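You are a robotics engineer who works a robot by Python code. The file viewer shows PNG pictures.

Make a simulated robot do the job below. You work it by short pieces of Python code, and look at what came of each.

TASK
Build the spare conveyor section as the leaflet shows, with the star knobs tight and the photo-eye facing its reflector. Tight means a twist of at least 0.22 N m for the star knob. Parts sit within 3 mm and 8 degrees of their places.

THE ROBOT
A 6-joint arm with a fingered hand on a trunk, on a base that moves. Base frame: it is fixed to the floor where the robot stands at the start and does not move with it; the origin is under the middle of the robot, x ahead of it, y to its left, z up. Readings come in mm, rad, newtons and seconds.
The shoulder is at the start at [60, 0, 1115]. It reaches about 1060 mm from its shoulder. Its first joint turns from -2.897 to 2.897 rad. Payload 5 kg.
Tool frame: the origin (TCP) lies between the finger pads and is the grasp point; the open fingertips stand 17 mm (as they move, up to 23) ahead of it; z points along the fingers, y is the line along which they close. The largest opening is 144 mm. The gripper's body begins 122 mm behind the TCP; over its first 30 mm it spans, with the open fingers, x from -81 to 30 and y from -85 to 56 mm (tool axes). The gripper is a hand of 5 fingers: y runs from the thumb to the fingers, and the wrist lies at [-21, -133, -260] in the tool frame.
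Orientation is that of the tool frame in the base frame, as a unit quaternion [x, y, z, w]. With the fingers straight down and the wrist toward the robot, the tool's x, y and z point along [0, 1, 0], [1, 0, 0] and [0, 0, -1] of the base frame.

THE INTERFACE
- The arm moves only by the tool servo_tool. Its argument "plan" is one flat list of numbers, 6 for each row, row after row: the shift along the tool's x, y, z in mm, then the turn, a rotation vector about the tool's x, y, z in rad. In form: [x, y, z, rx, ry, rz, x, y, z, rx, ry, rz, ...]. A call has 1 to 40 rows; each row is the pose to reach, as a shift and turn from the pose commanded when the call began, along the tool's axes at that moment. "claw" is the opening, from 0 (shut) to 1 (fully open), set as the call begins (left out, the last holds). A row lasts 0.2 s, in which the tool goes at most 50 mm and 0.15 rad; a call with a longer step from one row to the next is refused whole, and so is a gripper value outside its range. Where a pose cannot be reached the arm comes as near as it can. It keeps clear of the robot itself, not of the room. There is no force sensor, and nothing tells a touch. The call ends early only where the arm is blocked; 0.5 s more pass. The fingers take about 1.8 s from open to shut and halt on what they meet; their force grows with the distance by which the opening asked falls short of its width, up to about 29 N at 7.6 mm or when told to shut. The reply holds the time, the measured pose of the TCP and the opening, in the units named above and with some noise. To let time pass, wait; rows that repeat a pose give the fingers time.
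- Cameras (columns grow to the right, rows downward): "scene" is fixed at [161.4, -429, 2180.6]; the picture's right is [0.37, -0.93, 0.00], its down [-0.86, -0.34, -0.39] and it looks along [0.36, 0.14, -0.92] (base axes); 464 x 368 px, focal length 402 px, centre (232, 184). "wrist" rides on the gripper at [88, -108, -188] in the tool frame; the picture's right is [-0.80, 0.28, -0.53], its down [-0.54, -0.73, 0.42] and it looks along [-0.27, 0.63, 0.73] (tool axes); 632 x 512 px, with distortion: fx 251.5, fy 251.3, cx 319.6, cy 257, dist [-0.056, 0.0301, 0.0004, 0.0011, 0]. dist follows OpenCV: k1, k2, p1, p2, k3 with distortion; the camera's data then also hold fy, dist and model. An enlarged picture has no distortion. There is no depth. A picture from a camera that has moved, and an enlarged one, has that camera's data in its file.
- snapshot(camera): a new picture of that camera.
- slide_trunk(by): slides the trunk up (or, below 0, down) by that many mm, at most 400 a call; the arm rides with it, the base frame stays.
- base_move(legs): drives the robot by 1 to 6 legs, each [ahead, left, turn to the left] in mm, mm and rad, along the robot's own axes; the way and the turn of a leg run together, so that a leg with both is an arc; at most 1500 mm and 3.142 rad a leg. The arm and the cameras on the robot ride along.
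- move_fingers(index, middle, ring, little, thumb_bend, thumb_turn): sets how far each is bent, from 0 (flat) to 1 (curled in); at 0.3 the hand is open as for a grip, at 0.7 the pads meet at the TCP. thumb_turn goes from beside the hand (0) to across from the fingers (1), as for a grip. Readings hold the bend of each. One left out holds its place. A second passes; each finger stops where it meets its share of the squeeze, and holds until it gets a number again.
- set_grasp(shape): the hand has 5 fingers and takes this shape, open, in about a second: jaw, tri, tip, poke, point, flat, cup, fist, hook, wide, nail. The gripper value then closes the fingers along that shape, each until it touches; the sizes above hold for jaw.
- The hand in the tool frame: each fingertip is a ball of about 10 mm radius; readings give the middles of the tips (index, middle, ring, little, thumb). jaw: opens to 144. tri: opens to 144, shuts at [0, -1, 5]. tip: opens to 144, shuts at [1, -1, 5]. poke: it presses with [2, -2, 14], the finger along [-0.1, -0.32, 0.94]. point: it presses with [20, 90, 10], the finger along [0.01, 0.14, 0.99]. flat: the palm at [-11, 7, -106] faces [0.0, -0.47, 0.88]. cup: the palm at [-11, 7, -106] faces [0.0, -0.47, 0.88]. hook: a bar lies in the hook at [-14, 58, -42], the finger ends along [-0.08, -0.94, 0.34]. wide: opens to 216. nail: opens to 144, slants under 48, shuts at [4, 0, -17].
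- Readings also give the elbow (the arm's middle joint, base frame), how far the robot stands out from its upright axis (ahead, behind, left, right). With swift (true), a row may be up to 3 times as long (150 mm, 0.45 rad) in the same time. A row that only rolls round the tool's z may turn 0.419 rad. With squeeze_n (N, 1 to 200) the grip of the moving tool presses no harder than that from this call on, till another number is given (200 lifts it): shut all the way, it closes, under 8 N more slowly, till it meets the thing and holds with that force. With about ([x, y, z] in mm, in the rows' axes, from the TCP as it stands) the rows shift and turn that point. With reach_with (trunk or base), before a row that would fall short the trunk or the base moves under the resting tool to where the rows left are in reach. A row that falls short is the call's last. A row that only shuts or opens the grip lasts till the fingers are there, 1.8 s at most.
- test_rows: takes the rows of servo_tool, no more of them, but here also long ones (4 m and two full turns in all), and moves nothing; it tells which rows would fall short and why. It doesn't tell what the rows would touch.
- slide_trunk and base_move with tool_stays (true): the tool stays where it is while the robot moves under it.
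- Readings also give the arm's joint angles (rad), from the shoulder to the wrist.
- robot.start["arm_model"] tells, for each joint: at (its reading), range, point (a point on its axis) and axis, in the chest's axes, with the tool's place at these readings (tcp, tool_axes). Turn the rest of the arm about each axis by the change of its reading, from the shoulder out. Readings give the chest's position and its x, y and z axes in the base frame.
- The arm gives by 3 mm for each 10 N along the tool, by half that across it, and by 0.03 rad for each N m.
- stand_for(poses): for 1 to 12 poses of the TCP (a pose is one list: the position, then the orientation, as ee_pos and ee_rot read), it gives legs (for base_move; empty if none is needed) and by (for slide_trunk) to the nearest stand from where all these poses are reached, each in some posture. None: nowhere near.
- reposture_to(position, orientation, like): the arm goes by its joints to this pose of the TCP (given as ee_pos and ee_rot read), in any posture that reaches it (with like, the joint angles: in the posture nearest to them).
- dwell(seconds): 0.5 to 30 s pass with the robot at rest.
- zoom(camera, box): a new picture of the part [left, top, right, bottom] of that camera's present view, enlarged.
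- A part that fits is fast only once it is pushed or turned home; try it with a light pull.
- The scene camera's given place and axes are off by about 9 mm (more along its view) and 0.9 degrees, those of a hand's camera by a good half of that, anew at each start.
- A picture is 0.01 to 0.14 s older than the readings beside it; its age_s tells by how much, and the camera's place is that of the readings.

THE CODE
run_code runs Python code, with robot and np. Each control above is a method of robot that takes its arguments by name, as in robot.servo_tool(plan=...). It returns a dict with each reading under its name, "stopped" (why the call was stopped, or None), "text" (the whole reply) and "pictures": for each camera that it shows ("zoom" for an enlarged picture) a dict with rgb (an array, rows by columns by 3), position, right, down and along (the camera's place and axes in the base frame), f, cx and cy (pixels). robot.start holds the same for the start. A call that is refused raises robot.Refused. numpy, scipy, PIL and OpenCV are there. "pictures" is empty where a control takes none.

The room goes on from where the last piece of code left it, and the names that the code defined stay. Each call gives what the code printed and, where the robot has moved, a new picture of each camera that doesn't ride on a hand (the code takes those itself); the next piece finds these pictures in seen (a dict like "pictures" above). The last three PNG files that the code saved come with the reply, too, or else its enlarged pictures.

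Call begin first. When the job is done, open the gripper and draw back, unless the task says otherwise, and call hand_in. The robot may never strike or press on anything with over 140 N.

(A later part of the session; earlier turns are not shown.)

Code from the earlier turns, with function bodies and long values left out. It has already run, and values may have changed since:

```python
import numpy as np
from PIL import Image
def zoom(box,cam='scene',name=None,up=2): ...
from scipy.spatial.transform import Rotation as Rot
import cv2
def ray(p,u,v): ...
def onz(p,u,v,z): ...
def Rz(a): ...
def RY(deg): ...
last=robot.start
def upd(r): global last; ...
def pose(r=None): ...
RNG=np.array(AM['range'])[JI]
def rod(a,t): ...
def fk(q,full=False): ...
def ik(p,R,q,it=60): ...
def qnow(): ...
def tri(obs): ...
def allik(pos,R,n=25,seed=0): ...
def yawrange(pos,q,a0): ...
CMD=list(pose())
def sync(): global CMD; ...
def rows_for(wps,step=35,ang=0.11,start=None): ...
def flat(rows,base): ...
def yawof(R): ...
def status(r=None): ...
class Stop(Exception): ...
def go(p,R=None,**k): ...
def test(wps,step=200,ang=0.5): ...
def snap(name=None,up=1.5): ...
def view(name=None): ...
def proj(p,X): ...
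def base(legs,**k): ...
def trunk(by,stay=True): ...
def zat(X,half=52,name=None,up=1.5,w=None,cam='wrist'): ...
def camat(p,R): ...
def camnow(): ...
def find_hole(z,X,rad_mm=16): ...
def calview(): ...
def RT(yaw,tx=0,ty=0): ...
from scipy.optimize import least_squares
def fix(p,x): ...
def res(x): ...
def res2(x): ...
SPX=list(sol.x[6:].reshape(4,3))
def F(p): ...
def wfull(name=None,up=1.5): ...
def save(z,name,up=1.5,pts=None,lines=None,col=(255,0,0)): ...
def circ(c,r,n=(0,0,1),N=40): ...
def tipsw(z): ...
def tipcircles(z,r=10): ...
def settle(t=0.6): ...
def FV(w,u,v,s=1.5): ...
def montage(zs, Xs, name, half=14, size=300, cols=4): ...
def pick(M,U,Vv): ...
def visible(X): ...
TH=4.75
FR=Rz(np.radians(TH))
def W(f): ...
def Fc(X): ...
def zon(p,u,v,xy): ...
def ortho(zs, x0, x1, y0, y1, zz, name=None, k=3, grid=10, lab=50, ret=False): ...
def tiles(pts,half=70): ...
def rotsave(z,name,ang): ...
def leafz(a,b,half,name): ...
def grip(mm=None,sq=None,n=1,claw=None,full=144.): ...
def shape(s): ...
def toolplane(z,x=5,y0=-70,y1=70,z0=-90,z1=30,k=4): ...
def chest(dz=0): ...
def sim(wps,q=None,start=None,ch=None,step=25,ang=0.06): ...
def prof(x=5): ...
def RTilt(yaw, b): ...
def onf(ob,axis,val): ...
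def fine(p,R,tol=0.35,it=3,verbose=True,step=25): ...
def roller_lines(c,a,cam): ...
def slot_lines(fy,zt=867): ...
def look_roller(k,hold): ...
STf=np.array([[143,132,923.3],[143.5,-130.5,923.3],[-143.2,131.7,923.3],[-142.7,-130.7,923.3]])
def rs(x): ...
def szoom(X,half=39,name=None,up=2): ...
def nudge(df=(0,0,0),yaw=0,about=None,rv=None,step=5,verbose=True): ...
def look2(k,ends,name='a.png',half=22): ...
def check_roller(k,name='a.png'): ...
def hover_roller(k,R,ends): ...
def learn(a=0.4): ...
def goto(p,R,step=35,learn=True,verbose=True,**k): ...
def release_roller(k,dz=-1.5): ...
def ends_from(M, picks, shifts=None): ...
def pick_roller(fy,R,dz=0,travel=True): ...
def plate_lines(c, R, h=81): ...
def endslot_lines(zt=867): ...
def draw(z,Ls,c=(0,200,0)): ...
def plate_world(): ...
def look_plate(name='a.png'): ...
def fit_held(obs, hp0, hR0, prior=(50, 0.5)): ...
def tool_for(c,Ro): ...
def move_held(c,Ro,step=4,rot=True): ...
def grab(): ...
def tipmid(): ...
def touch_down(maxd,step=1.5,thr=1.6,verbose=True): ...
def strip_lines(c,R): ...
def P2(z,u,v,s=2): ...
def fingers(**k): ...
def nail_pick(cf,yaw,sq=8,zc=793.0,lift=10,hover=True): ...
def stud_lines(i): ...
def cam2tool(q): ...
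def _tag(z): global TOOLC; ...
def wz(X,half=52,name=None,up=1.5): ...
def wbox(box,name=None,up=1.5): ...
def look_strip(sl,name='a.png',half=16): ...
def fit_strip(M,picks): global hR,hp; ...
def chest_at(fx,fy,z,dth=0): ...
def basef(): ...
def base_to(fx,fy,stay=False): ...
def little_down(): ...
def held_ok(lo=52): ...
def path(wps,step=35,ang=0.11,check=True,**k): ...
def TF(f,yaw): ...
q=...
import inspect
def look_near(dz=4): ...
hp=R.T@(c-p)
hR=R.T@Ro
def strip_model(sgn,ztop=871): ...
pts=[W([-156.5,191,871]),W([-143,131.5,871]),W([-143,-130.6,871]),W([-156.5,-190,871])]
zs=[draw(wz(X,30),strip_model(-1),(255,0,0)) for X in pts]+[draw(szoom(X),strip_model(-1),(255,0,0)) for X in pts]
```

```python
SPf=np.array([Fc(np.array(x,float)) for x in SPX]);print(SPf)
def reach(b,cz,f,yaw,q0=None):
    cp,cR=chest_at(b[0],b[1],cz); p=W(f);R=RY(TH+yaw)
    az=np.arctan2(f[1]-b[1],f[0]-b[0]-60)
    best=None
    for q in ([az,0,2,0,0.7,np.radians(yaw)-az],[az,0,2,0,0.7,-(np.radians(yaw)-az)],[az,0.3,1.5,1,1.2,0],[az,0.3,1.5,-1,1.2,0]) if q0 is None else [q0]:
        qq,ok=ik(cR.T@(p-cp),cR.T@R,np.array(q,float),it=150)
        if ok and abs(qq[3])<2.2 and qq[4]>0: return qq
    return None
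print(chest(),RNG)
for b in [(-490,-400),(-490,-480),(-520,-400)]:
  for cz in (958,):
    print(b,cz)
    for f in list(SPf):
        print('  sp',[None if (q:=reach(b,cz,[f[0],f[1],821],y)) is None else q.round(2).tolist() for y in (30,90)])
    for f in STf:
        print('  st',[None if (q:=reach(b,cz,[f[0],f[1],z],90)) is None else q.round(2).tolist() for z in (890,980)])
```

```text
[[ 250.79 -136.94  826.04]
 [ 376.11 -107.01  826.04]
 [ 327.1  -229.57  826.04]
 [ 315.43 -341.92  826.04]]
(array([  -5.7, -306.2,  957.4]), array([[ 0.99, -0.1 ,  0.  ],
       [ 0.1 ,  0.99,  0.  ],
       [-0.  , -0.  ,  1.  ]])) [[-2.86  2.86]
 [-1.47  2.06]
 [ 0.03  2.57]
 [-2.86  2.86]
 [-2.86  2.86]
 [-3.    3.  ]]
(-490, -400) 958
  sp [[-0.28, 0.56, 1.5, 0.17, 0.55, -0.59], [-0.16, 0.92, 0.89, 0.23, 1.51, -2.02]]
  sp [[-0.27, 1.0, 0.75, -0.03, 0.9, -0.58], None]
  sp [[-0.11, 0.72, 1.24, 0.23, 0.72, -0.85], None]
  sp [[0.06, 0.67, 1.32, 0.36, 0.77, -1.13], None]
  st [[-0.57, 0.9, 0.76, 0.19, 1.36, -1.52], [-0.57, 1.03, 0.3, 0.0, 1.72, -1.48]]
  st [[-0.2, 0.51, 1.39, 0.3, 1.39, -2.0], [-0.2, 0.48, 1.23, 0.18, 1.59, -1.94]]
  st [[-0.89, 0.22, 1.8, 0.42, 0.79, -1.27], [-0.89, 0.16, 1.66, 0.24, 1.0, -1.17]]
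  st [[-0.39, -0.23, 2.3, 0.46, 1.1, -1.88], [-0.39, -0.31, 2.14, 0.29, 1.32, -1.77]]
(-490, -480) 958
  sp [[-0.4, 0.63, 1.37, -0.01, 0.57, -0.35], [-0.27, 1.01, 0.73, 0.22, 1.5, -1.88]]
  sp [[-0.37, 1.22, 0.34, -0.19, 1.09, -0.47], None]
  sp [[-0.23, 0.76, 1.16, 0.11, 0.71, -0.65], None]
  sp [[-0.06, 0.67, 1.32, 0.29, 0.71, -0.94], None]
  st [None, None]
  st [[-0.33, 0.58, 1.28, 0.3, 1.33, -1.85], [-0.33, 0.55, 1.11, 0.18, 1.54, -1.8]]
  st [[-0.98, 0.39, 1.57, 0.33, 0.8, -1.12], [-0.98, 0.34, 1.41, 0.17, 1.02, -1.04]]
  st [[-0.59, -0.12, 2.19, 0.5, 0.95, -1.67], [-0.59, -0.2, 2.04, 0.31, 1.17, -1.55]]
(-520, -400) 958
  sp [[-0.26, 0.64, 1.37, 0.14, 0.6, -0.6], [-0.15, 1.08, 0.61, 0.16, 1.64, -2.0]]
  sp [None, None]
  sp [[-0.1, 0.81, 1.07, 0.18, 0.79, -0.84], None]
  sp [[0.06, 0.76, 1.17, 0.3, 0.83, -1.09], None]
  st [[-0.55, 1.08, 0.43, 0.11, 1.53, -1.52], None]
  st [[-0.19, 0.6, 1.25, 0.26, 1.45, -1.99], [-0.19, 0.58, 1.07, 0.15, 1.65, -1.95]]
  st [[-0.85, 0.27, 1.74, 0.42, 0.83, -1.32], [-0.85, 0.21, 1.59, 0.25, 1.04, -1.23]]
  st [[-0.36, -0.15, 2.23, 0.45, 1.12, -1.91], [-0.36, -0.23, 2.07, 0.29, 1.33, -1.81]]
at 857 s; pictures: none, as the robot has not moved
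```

```python
go(W([-100,-40,1040]),RY(TH))
shape('tri'); grip(50,sq=12,n=3)
base_to(-600,-340); sync()
print(Fc(pose()[0]))
base_to(-490,-340); sync()
print(Fc(pose()[0]),qnow())
z=szoom(W([300,-280,826]),220,'a.png',up=2)
```

```text
t 857.6 p [ 523.9 -320.  1040.1] yaw 4.8 err [-1.19  1.76  0.1 ] [-0.01  0.16  0.03] w 54.2 q [ 0.26 -0.3   1.98 -0.07  0.98 -0.58] chest z 957.3 
tri 135.7 [[11.9, 79.6, 5.5], [-11.9, 74.7, 4.5], [-34.8, -9.4, -77.5], [-51.0, -11.8, -87.3], [0.2, -82.1, 3.1]] [0.31, 0.34, 0.95, 0.96, 0.27, 0.97]
grip w 48.8 tips [[12.1, 35.1, 5.8], [-12.0, 35.7, 6.2], [-34.8, -9.4, -77.5], [-52.3, -11.9, -87.3], [-0.3, -37.2, 4.5]] bend [0.56, 0.56, 0.95, 0.96, 0.57, 1.0]
[55.4, -662.6, 0.109] None
t 863.3 p [ 584.4 -676.6 1039. ] yaw 4.9 err [0. 0. 0.] [0. 0. 0.] w 48.7 q [ 0.26 -0.3   1.98 -0.07  0.98 -0.58] chest z 957.6 
base [-596.31 -340.77]
[ -70.28 -398.53 1039.  ]
[156.1, -654.4, 0.108] None
t 864.8 p [ 691.5 -667.8 1039.7] yaw 4.9 err [0. 0. 0.] [0. 0. 0.] w 48.7 q [ 0.26 -0.3   1.98 -0.07  0.98 -0.58] chest z 957.5 
base [-495.27 -340.94]
[  37.18 -398.63 1039.7 ] [ 0.26 -0.3   1.98 -0.07  0.98 -0.58]
at 865 s; pictures: scene, a.png
```

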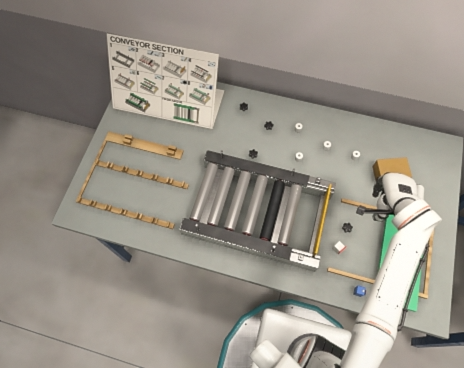

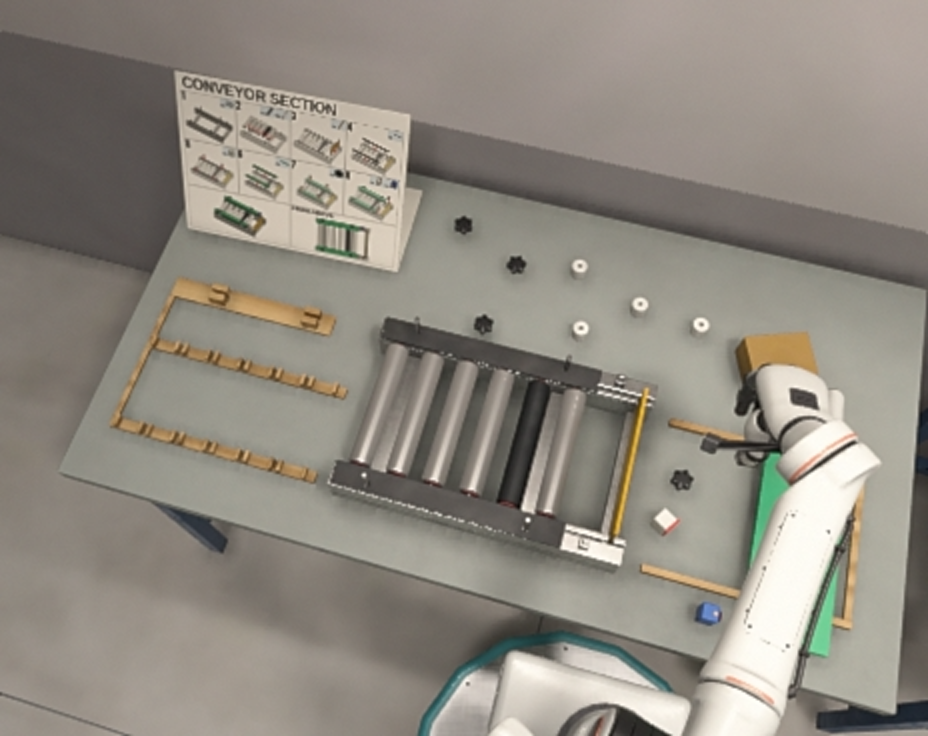

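```python
def hover_spacer(i,yaw,z=880):
    f=SPf[i]
    p0=pose()[0]
    path([(np.r_[p0[:2],max(p0[2],985)],CMD[1]),(W([f[0],f[1],985]),RY(TH+yaw))],verbose=False)
    goto(W([f[0],f[1],z]),RY(TH+yaw))
    Xs=[]
    for k in range(3):
        zz=wz(W(f),30); h=find_hole(zz,W(f))
        if h is not None: Xs.append(Fc(onz(zz,h[0],h[1],826)))
        if k<2: settle(0.5)
    print(np.array(Xs)); return zz,Xs
zz,Xs=hover_spacer(3,25)
save(zz,'a.png',1.5,pts=[W(SPf[3])])
z=wfull('b.png')
```

```text
at [ 315.67 -341.49  880.3 ] err [0.23 0.42 0.3 ] rot [ 0.16  0.03 -0.01] w 48.7 q [ 0.14  0.61  1.26  0.25  0.89 -1.06]
[]
at 871 s; pictures: scene, a.png, b.png
```

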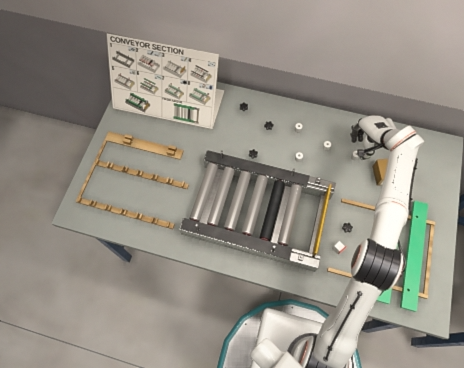

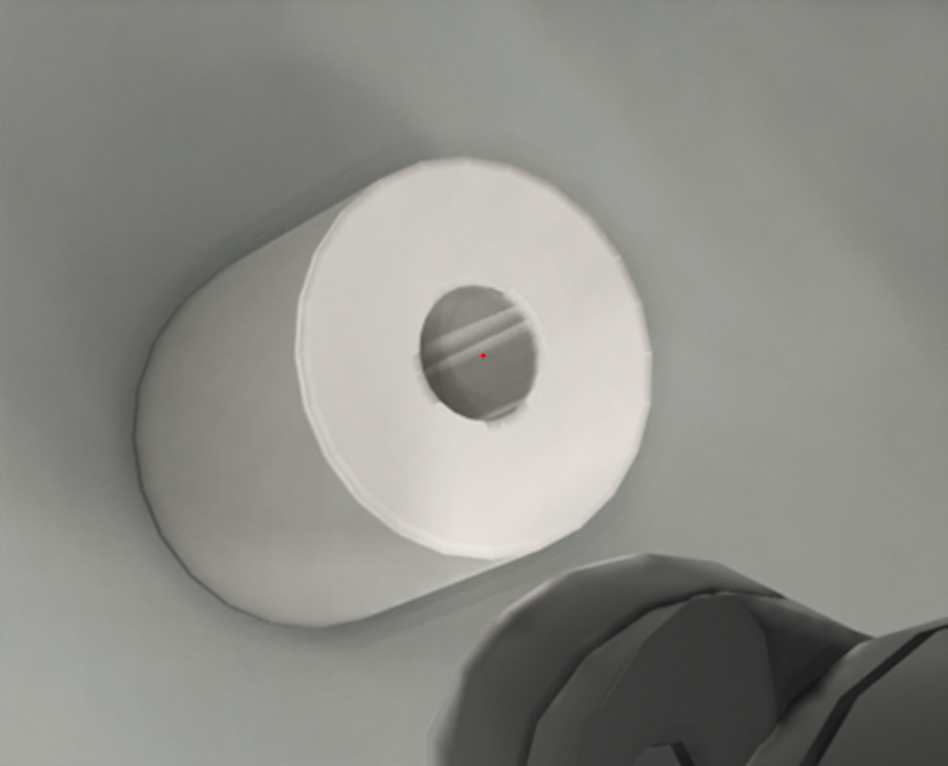

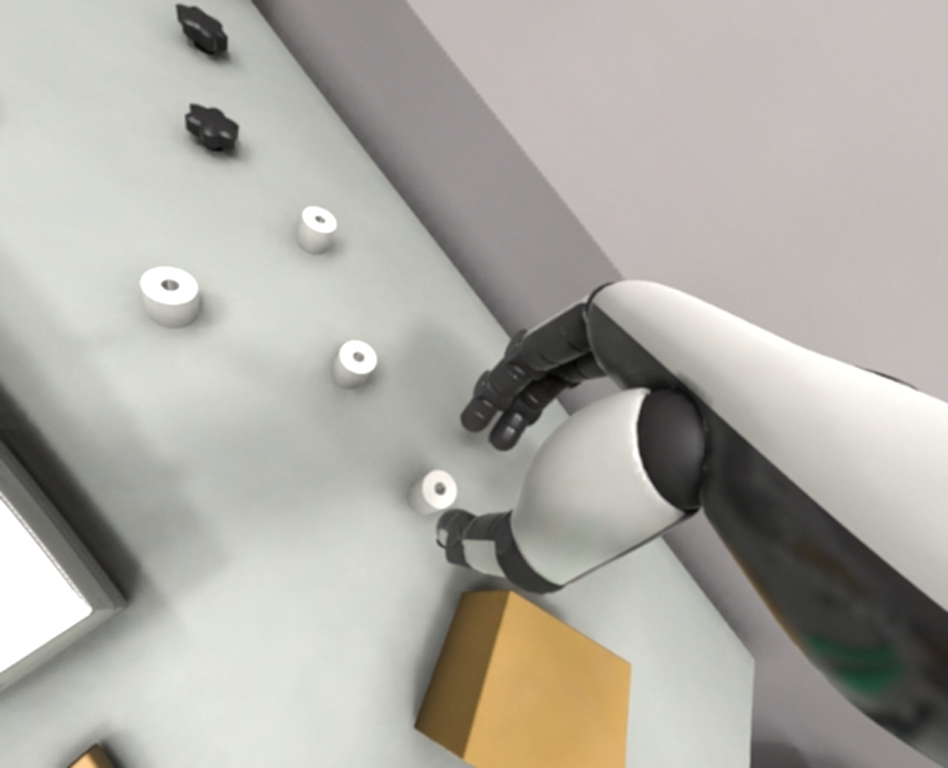

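```python
for (ub,vb),(ut,vt) in (((463,592),(510,591)),((415,726),(466,759))):
    B=onz(z,ub/1.5,vb/1.5,800); o,d=ray(z,ut/1.5,vt/1.5); t=((B-o)[:2]@d[:2])/(d[:2]@d[:2]); T=o+t*d
    print(Fc(B),Fc(T), 'tool',RY(TH+25).T@(T-W([315.4,-341.9,821])))
print(Fc(onz(z,630/1.5,663/1.5,T[2])))
```

```text
[ 293.57 -412.39  800.  ] [ 293.62 -412.34  857.46] tool [-54.64 -49.51 -36.46]
[ 220.26 -439.89  800.  ] [ 220.35 -439.86  860.15] tool [ -48.62 -127.54  -39.15]
[ 330.39 -511.65  860.15]
at 871 s; pictures: none, as the robot has not moved
```

```python
def sp_lines(top,R,h=26):
    n=R[:,2]; return [circ(top,14,n),circ(top,4.7,n),circ(top+n*h,14,n)]
def grab_spacer(i,yaw):
    global hp,hR
    f=SPf[i]; R=RY(TH+yaw)
    goto(W([f[0],f[1],821])-R[:,1]*0.6,R,step=15,learn=False)
    grip(0,sq=12,n=3); settle(0.5)
    p,Rt=pose(); hp=Rt.T@(W(f)-p); hR=Rt.T@R
    z0=wz(W(f)-[0,0,10],32)
    nudge([0,0,20],step=6)
    z1=wz(plate_world()[0]-[0,0,10],32)
    return z0,z1
def show_held(zs,name='a.png',extra=None):
    out=[];Xs=[]
    for q in zs:
        p,Rt=q['tool'];c,R=p+Rt@hp,Rt@hR
        d=draw(q,sp_lines(c,R),(255,0,0))
        if extra: d=draw(d,extra)
        out.append(d);Xs.append(c+R[:,2]*10)
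    return montage(out,Xs,name,half=28,size=700,cols=2)
z0,z1=grab_spacer(3,25); print(hp)
M=show_held([z0,z1])
```

```text
at [ 315.92 -342.02  820.5 ] err [ 1.03  0.15 -0.5 ] rot [ 0.16  0.03 -0.01] w 48.7 q [ 0.14  0.66  1.33  0.35  0.76 -1.11]
grip w 17.1 tips [[11.5, 18.8, 4.9], [-13.0, 19.4, 5.9], [-35.1, -9.9, -85.8], [-50.7, -10.2, -94.5], [-0.4, -18.7, 4.3]] bend [0.65, 0.65, 0.99, 1.0, 0.66, 1.0]
moved [-1.05  1.89 21.1 ] [0. 0. 0.] at [ 314.88 -340.12  841.6 ] lag [-0.01  2.05  0.6 ] w 17.1
[ 0.31 -0.4  -5.54]
at 877 s; pictures: scene, a.png
```

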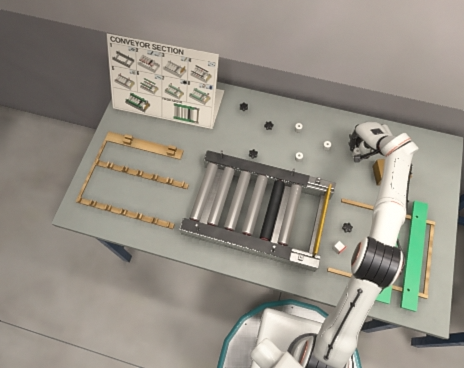

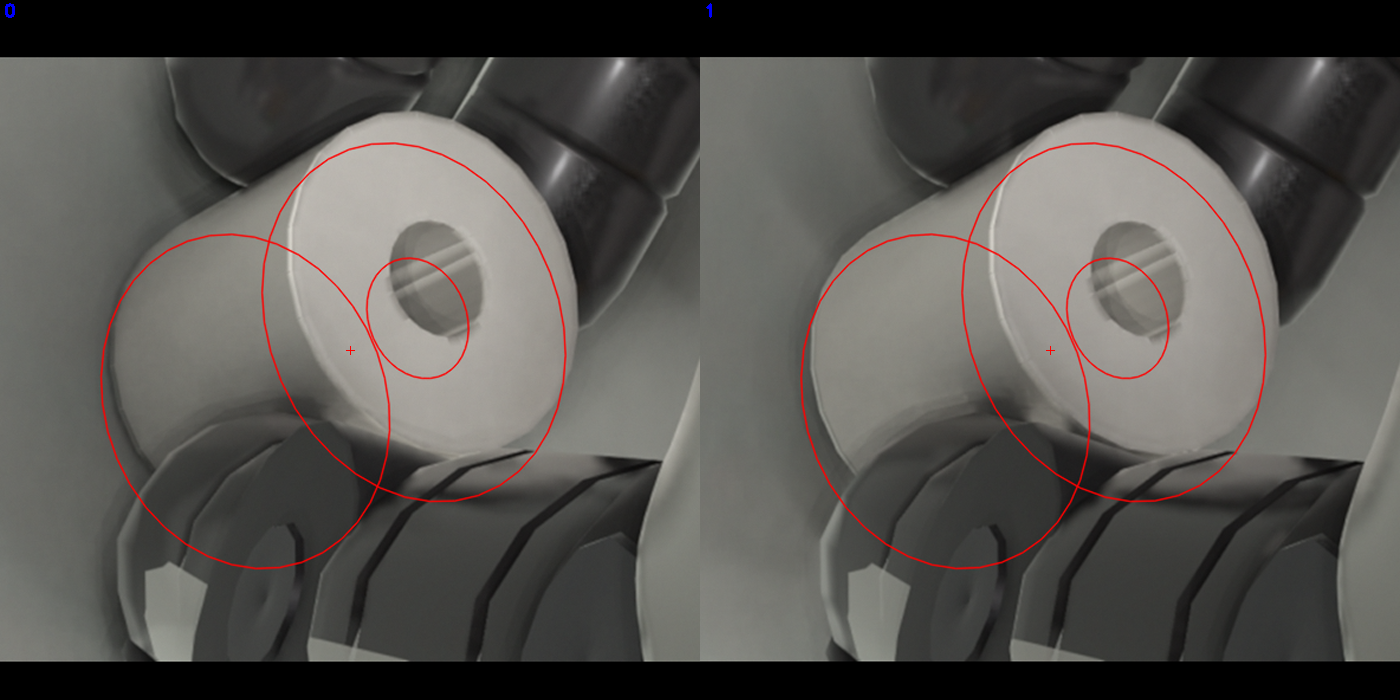

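```python
def rad_res(z,u,v,c,n,r):
    o,d=ray(z,u,v); t=((c-o)@n)/(d@n); return np.linalg.norm(o+t*d-c)-r
top=[(465,157),(540,180),(617,257),(652,355),(643,440),(582,525),(497,559),(400,531),(328,455),(295,355),(310,262),(378,182)]
hole=[(472,286),(520,300),(538,355),(525,400),(485,420),(440,400),(421,350),(436,302)]
bot=[(134,435),(157,522),(228,604),(315,627),(145,360),(180,305)]
def f(x):
    c=W([x[0],x[1],x[2]]);n=np.array([0,0,1.])
    return [rad_res(zz,u/1.5,v/1.5,c,n,x[3]) for u,v in top]+[rad_res(zz,u/1.5,v/1.5,c,n,x[4]) for u,v in hole]+[rad_res(zz,u/1.5,v/1.5,c*[1,1,0]+[0,0,800],n,x[3]) for u,v in bot]
s=least_squares(f,[315,-342,826,14,4.6]);print(s.x,s.fun)
SR,SHR,SH=s.x[3],s.x[4],s.x[2]-800
def fit_cyl(M,top,hole,bot,extra=[],r=None,rh=None,h=None):
    global hp,hR
    r=r or SR;rh=rh or SHR;h=h or SH
    def f(x):
        out=[];Rr=Rot.from_rotvec([x[3]/100,x[4]/100,0]).as_matrix()
        for pts,dz,rr in ((top,0,r),(hole,0,rh),(bot,h,r)):
            for uv in pts:
                z,u,v=pick(M,*uv); p,Rt=z['tool']; n=Rt@Rr[:,2]
                out.append(rad_res(z,u,v,p+Rt@x[:3]+n*dz,n,rr))
        return np.r_[out,(x[:3]-hp)/10]
    s=least_squares(f,np.r_[hp,0,0]); hp=s.x[:3]; hR=Rot.from_rotvec([s.x[3]/100,s.x[4]/100,0]).as_matrix()
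    print('res',s.fun[:-3],'top',hp,'tilt',np.degrees(s.x[3:]/100),'bottom',hp+h*hR[:,2])
fit_cyl(M,[(1115,112),(1190,137),(1260,225),(1280,310),(1258,400),(1150,454),(1075,425),(1010,345),(989,245),(1010,165),(1060,122)],[(1130,222),(1170,240),(1185,290),(1155,337),(1110,318),(1091,265)],[(811,365),(820,305),(850,255),(825,425),(855,470)])
```

```text
[ 314.39 -341.32  827.67   13.46    4.56] [-0.03 -0.21 -0.29  0.06  0.12 -0.04  0.09 -0.06 -0.05  0.22  0.19 -0.04 -0.03  0.41 -0.04 -0.02 -0.08 -0.08 -0.16  0.01  0.01 -0.13  0.06  0.06  0.11 -0.07]
res [-0.06  0.22  0.04 -0.03 -0.06 -0.03  0.11  0.11 -0.03  0.06 -0.09 -0.08  0.19 -0.23  0.02 -0.1  -0.2   0.23 -0.01 -0.22  0.2  -0.18] top [ 1.39  1.45 -9.02] tilt [ 0.96 -0.17] bottom [ 1.31  0.99 18.65]
at 877 s; pictures: none, as the robot has not moved
```

```python
def over_stud(i,yaw,gap):
    Ro=RY(TH+yaw); top=W(STf[i]+[0,0,gap+SH]); return tool_for(top,Ro)
def carry(i,yaw=90,gap=10):
    p0=pose()[0]; pt,Rt=over_stud(i,yaw,gap)
    path([(np.r_[p0[:2],985],CMD[1]),(np.r_[pt[:2],985],Rt)],step=30,ang=0.09,verbose=False)
    goto(pt,Rt,step=12)
def look_sp(i,name='a.png',half=26):
    c,R=plate_world(); X=(c+W(STf[i]))/2
    zs=[wz(X,45),szoom(X)]; zs[1]['tool']=zs[0]['tool']; out=[]
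    p,Rt=zs[0]['tool'];c,R=p+Rt@hp,Rt@hR;n=R[:,2]
    for q in zs: out.append(draw(draw(q,stud_lines(i)),[circ(c,SR,n),circ(c,SHR,n),circ(c+n*SH,SR,n)],(255,0,0)))
    print('bottom',Fc(c+n*SH),'stud',STf[i],'tips',last['fingertips'][0:2],last['fingertips'][4])
    return montage(out,[X,X],name,half=half,size=750,cols=2)
carry(1,90,22)
M=look_sp(1,half=32)
```

```text
at [ 145.02 -132.04  962.1 ] err [ 0.16 -0.25 -1.82] rot [-0.04 -0.09 -0.05] w 16.3 q [-0.1   0.45  1.31  0.19  1.62 -2.07]
bottom [ 142.96 -130.29  943.65] stud [ 143.5 -130.5  923.3] tips [[12.2, 19.1, 5.0], [-12.2, 18.2, 5.0]] [2.1, -20.0, 4.3]
at 882 s; pictures: scene, a.png
```

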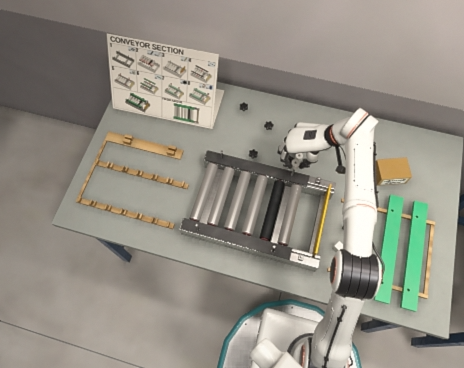

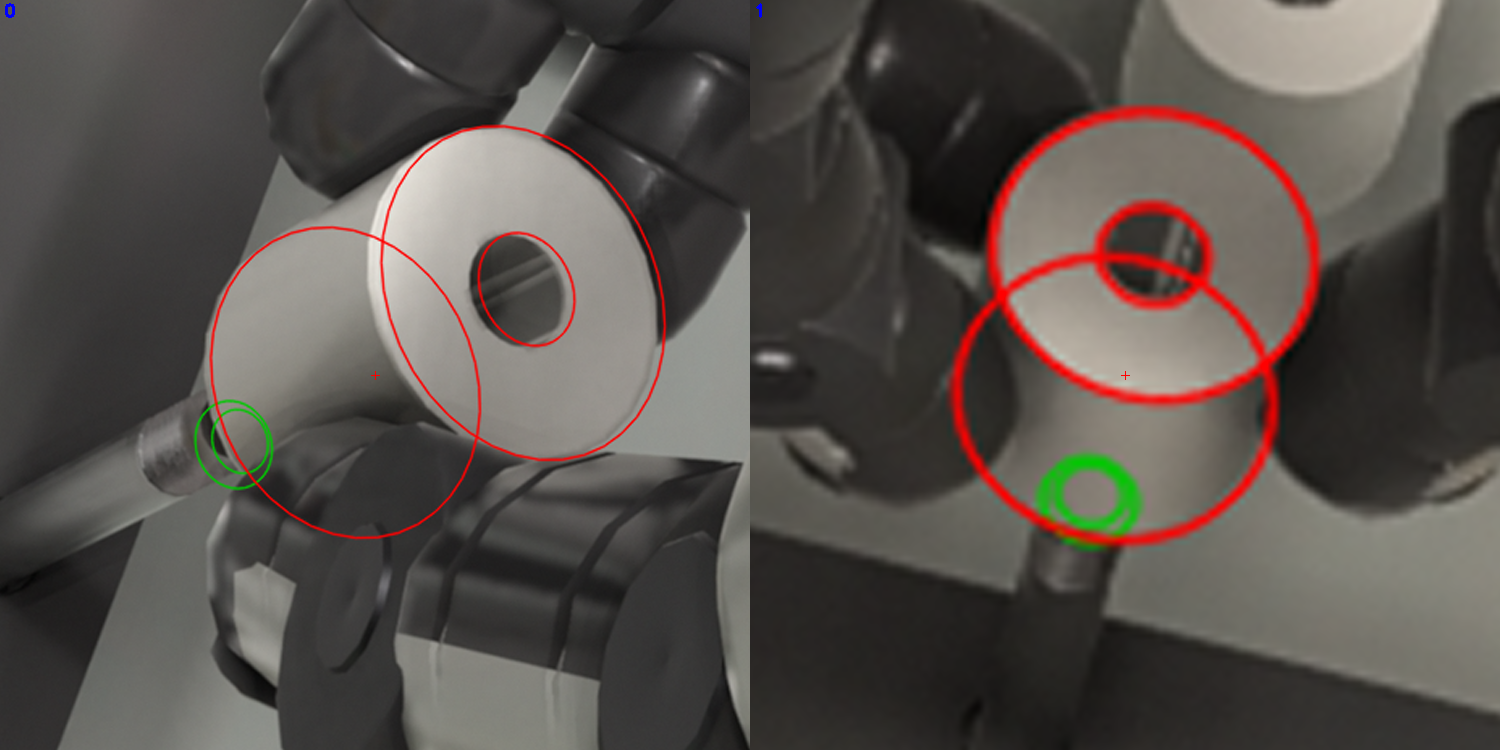

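```python
def rect(z,X0,smax=20,zlo=-45,zhi=55,k=8,marks=(4,13.46)):
    d=X0-z['position']; e=np.array([d[1],-d[0],0.]); e/=np.linalg.norm(e)
    ss=(np.arange(int(2*smax*k))+0.5)/k-smax; hh=zhi-(np.arange(int((zhi-zlo)*k))+0.5)/k
    G=X0+ss[None,:,None]*e+hh[:,None,None]*np.array([0,0,1.])
    uv=(proj(z,G.reshape(-1,3))-0.5).reshape(len(hh),len(ss),2).astype(np.float32)
    im=cv2.remap(np.ascontiguousarray(z['rgb']),uv[...,0],uv[...,1],cv2.INTER_CUBIC)
    return im,e
def axes_view(i,name='a.png',smax=20,zlo=-50,zhi=60,k=8,marks=(4,13.46),gam=0.7,X0=None):
    X0=W(STf[i]) if X0 is None else X0
    zs=[wz(X0+[0,0,(zlo+zhi)/2],60),szoom(X0+[0,0,(zlo+zhi)/2])]; ims=[];es=[]
    for z in zs:
        im,e=rect(z,X0,smax,zlo,zhi,k); im=(255*(im/255.)**gam).astype(np.uint8); es.append(e@FR)
        im2=im.copy()
        for m in marks:
            for sg in (-1,1):
                x=int(round((smax+sg*m)*k-0.5)); im2[::4,x]=(255,0,0); im2[1::4,x]=(255,0,0)
        im2[::6,int(smax*k)]=(0,255,0)
        ims+=[im,im2]
    Image.fromarray(np.hstack(ims)).save(name); print('e wrist',es[0],'e scene',es[1],'centres at',[int((2*j+1)*smax*k) for j in range(4)],'px/mm',k)
    return np.array(es)[:,:2]
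nudge([0,0,-12],step=5)
E=axes_view(1)
```

```text
moved [ -0.32  -0.27 -10.5 ] [0. 0. 0.] at [ 144.7  -132.32  951.6 ] lag [-0.23 -0.42  0.41] w 16.1
e wrist [ 0.77 -0.63  0.  ] e scene [-0.01 -1.    0.  ] centres at [160, 480, 800, 1120] px/mm 8
at 884 s; pictures: scene, a.png
```

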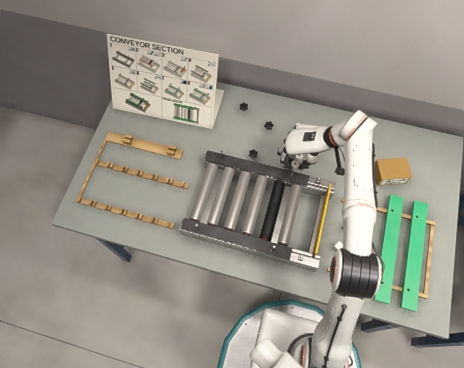

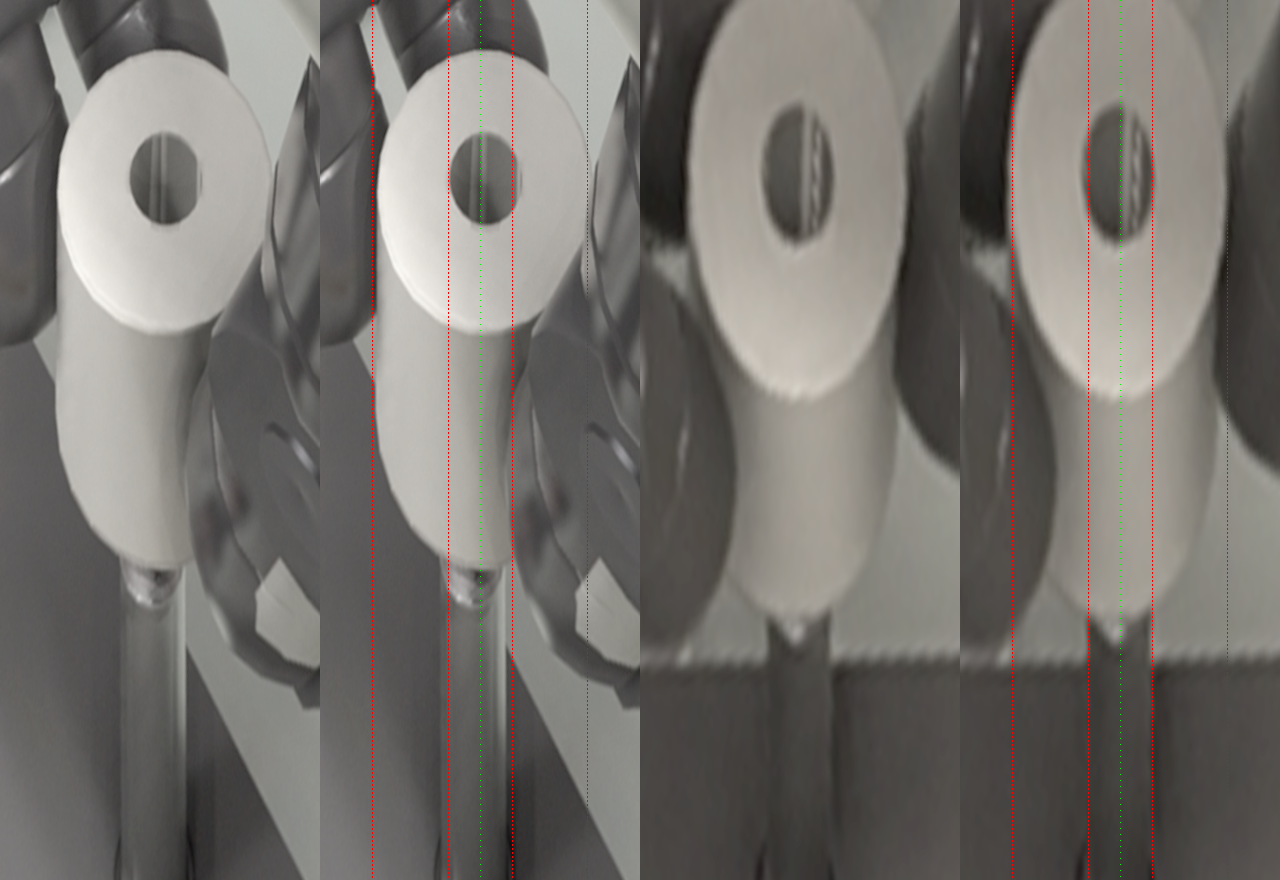

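```python
def corr(E,dw,ds,k=8):
    d=-np.linalg.solve(E,np.array([dw,ds])/k); print('corr',d); return np.r_[d,0]
nudge(corr(E,10,-3)+[0,0,-6],step=3)
E=axes_view(1)
```

```text
corr [-1.91 -0.35]
moved [-1.36  0.51 -6.4 ] [0. 0. 0.] at [ 143.34 -131.8   945.2 ] lag [0.32 0.45 0.01] w 15.6
e wrist [ 0.77 -0.64  0.  ] e scene [-0.01 -1.    0.  ] centres at [160, 480, 800, 1120] px/mm 8
at 885 s; pictures: scene, a.png
```

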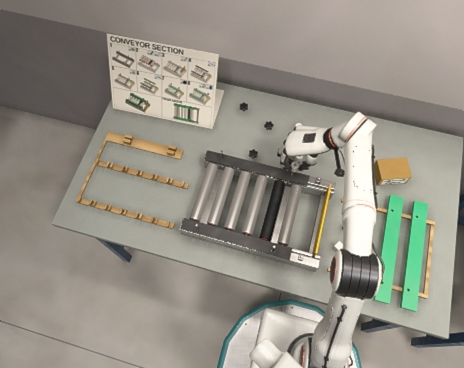

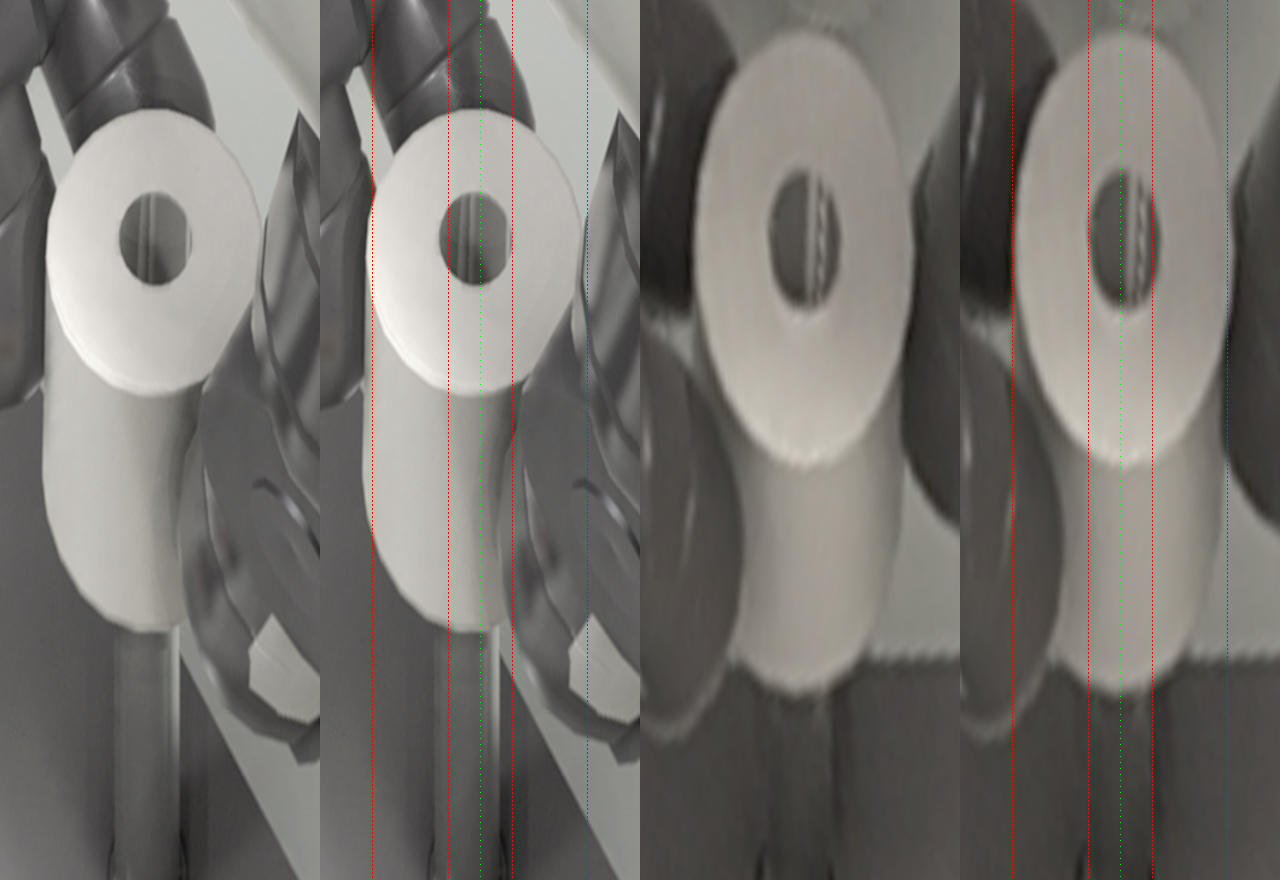

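```python
def lagz(n=2):
    L=[(pose()[0]-CMD[0])@FR]
    for k in range(n-1): settle(0.5); L.append((pose()[0]-CMD[0])@FR)
    return np.mean(L,0)
def slide_down(zf,step=3,thr=1.8,l0=0):
    while CMD[0][2]>zf+0.05:
        d=min(step,CMD[0][2]-zf); nudge([0,0,-d],step=3,verbose=False); l=(pose()[0]-CMD[0])@FR
        if l[2]-l0>thr-0.4:
            l=lagz(3)
            if l[2]-l0>thr: print('contact at cmd z %.1f lag'%CMD[0][2],l); return False
        print('z %.1f'%CMD[0][2],l,end='; ')
    print(); return True
nudge(corr(E,3.5,1),step=3)
print(slide_down(895))
print(last['fingertips'])
E=axes_view(1,zlo=-65,zhi=35)
```

```text
corr [-0.46  0.13]
moved [-1.   -0.02  2.  ] [0. 0. 0.] at [ 142.33 -131.82  947.2 ] lag [-0.23  0.3   2.01] w 15.6
z 942.2 [-0.13  0.99  1.57]; z 939.2 [-0.58  0.83  0.11]; z 936.2 [-1.04  0.17  0.51]; contact at cmd z 933.2 lag [-0.77  0.24  2.81]
False
[[12.0, 17.8, 6.1], [-12.2, 18.2, 5.0], [-36.2, -6.2, -92.9], [-53.7, -7.9, -101.2], [-0.1, -19.4, 4.8]]
e wrist [ 0.76 -0.65  0.  ] e scene [-0.01 -1.    0.  ] centres at [160, 480, 800, 1120] px/mm 8
at 893 s; pictures: scene, a.png
```

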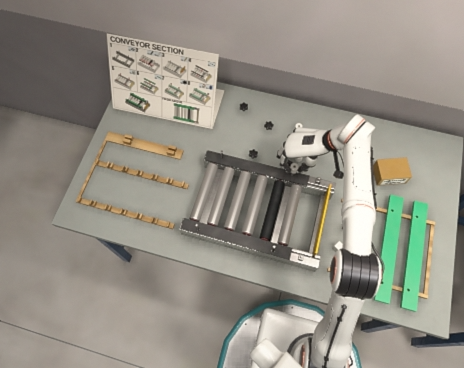

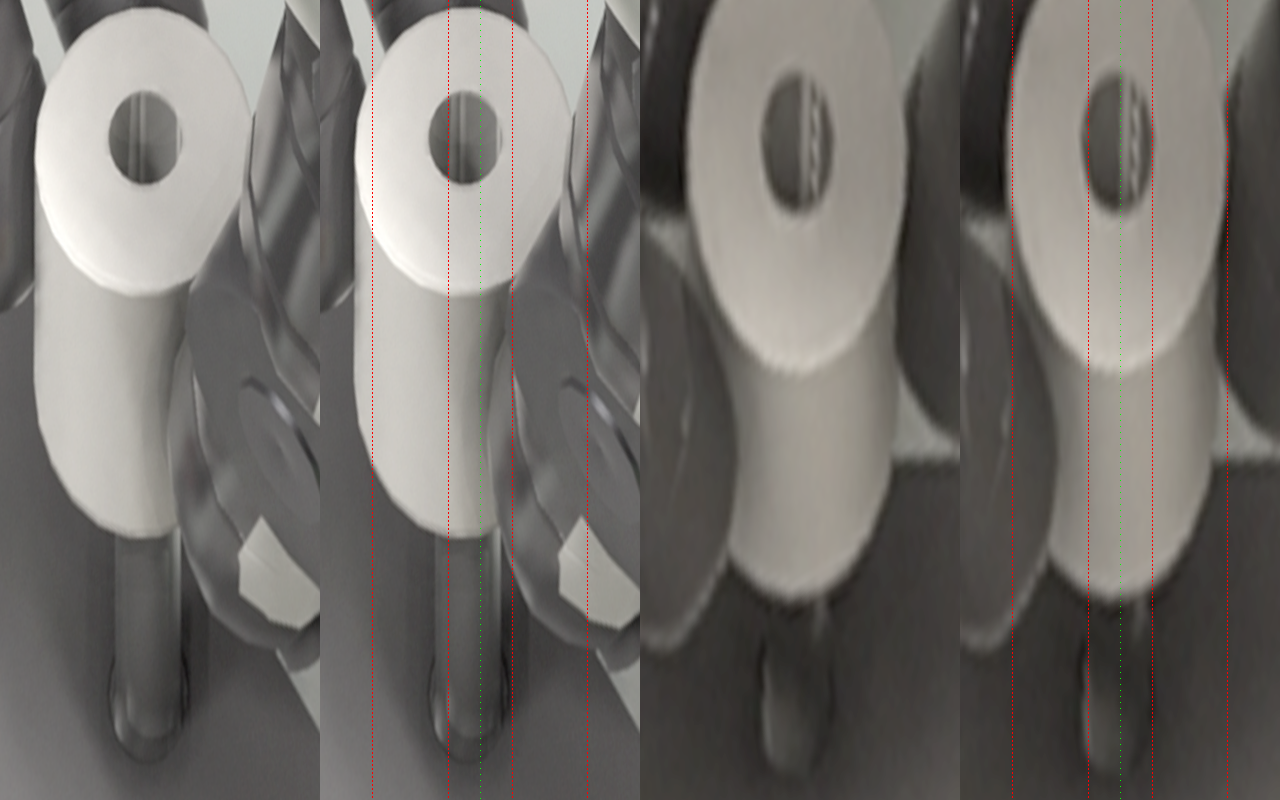

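```python
nudge([0,0,3.5],step=3)
nudge(corr(E,-6,-3),step=3)
ok=slide_down(895,thr=2.0);print(ok)
E=axes_view(1,zlo=-70,zhi=30)
```

```text
moved [0.54 0.46 1.7 ] [0. 0. 0.] at [ 142.37 -131.42  937.7 ] lag [-0.19  0.7   1.01] w 13.6
corr [ 0.66 -0.38]
moved [ 1.99 -1.37  0.2 ] [0. 0. 0.] at [ 144.36 -132.79  937.9 ] lag [ 1.14 -0.29  1.21] w 13.6
z 933.7 [-2.06 -0.12  0.41]; z 930.7 [-0.26  0.93  0.51]; z 927.7 [-0.16 -0.28  1.71]; z 924.7 [-1.37  0.92  1.01]; z 921.7 [0.24 2.09 0.91]; z 918.7 [-1.03  0.19  1.11]; z 915.7 [-0.12  1.42  0.71]; z 912.7 [-1.98  1.98  0.71]; z 909.7 [-1.44  1.23  1.97]; z 906.7 [-0.66  2.17  1.61]; z 903.7 [-0.93  1.39  0.71]; z 900.7 [-0.89  0.58 -0.09]; z 897.7 [-1.38  3.13  0.71]; z 895.0 [-1.94  0.87  1.7 ]; 
True
e wrist [ 0.76 -0.65  0.  ] e scene [-0.01 -1.    0.  ] centres at [160, 480, 800, 1120] px/mm 8
at 914 s; pictures: scene, a.png
```

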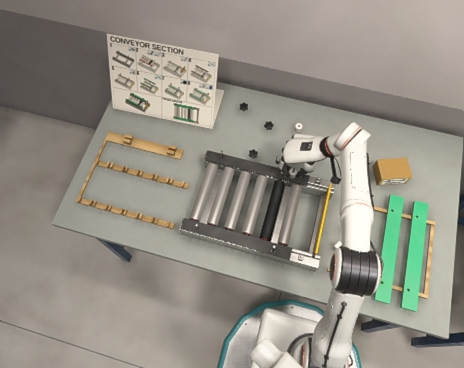

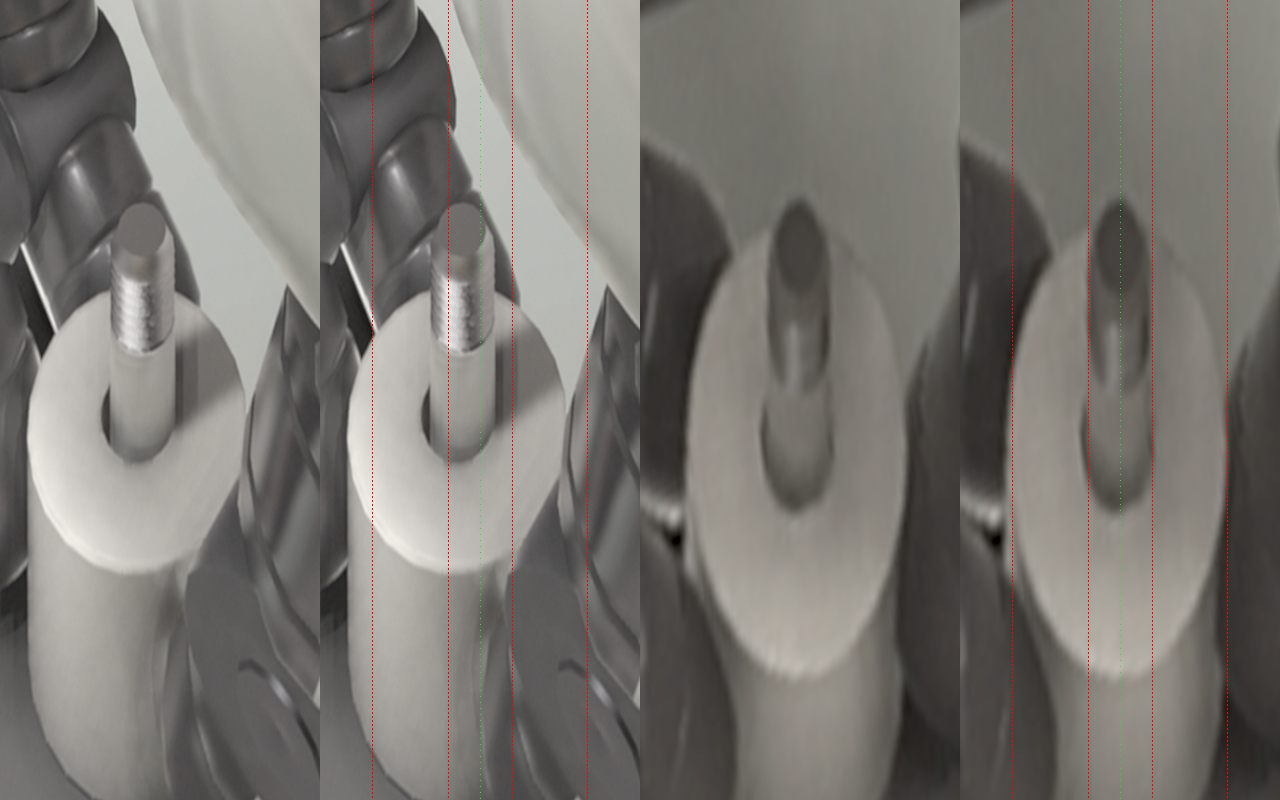

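```python
nudge([0,0,-1.5],step=3)
grip(50,sq=12,n=2)
go(CMD[0]+[0,0,60],CMD[1],step=20); settle(0.5)
E=axes_view(1,zlo=-70,zhi=20)
zz,Xs=hover_spacer(2,25)
save(zz,'b.png',1.0,pts=[W(SPf[2])])
```

```text
moved [ 0.02  0.2  -0.2 ] [0. 0. 0.] at [ 141.36 -131.44  896.5 ] lag [-1.86  1.06  3.  ] w 15.6
grip w 50.4 tips [[13.1, 35.3, 6.5], [-12.0, 34.6, 5.4], [-34.9, -10.2, -79.4], [-51.8, -10.9, -88.0], [0.5, -37.1, 3.8]] bend [0.56, 0.56, 0.95, 0.96, 0.56, 1.0]
t 917.4 p [ 774.5 -392.   955.1] yaw 94.7 err [-0.64  1.81  1.6 ] [-0.01 -0.17 -0.03] w 50.4 q [-0.1   0.45  1.33  0.21  1.59 -2.08] chest z 957.7 
e wrist [ 0.76 -0.65  0.  ] e scene [-0.01 -1.    0.  ] centres at [160, 480, 800, 1120] px/mm 8
at [ 326.2  -227.97  880.7 ] err [-0.89  1.6   0.7 ] rot [-0.16 -0.03 -0.01] w 50.4 q [-0.03  0.63  1.23  0.14  0.81 -0.79]
[]
at 923 s; pictures: scene, a.png, b.png
```

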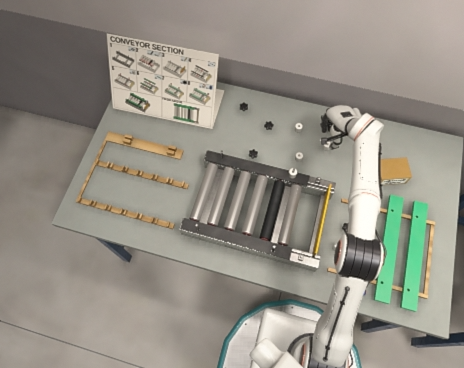

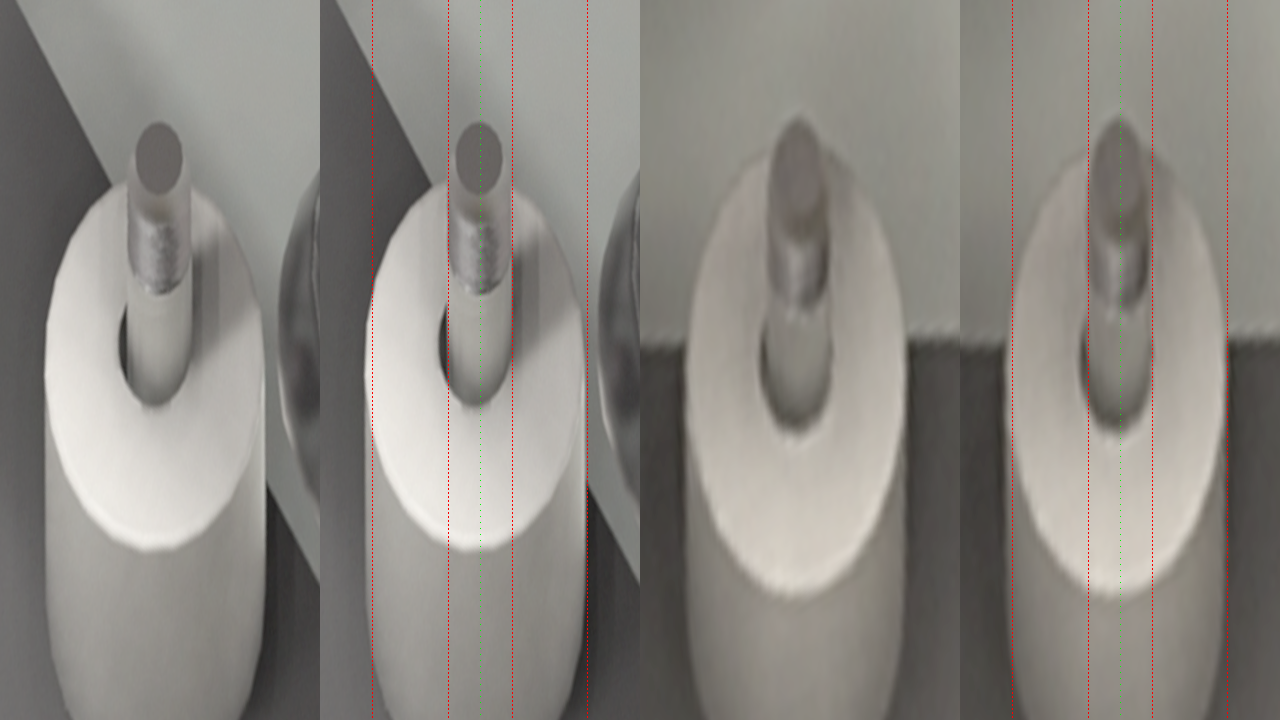

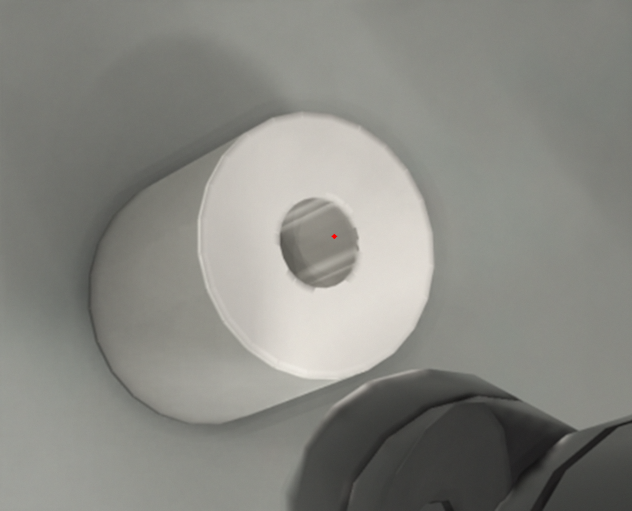

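```python
HP0=np.array([1.9,1.0,-8.0])
def grab2(i,yaw):
    global hp,hR
    z0,z1=grab_spacer(i,yaw); hp=HP0.copy(); hR=np.eye(3); return z0,z1
z0,z1=grab2(2,25)
carry(0,90,7)
E=axes_view(0)
```

```text
at [ 326.45 -228.6   820.9 ] err [-0.1   1.23 -0.1 ] rot [-0.16 -0.03 -0.01] w 50.4 q [-0.03  0.68  1.3   0.23  0.69 -0.83]
grip w 18.9 tips [[11.8, 14.6, 4.9], [-12.3, 19.7, 5.2], [-35.2, -10.2, -86.2], [-50.9, -9.6, -95.4], [0.2, -21.1, 4.2]] bend [0.67, 0.65, 0.99, 1.0, 0.64, 1.0]
moved [-1.15 -0.61 20.5 ] [ 0.09 -0.07  0.  ] at [ 325.3 -229.2  841.4] lag [-1.25  0.62  0.4 ] w 18.4
at [145.24 132.65 950.6 ] err [0.34 1.65 0.63] rot [ 0.    0.   -0.16] w 18.6 q [-0.49  0.77  0.83  0.16  1.48 -1.59]
e wrist [ 0.76 -0.65  0.  ] e scene [ 0.38 -0.92  0.  ] centres at [160, 480, 800, 1120] px/mm 8
at 936 s; pictures: scene, a.png
```

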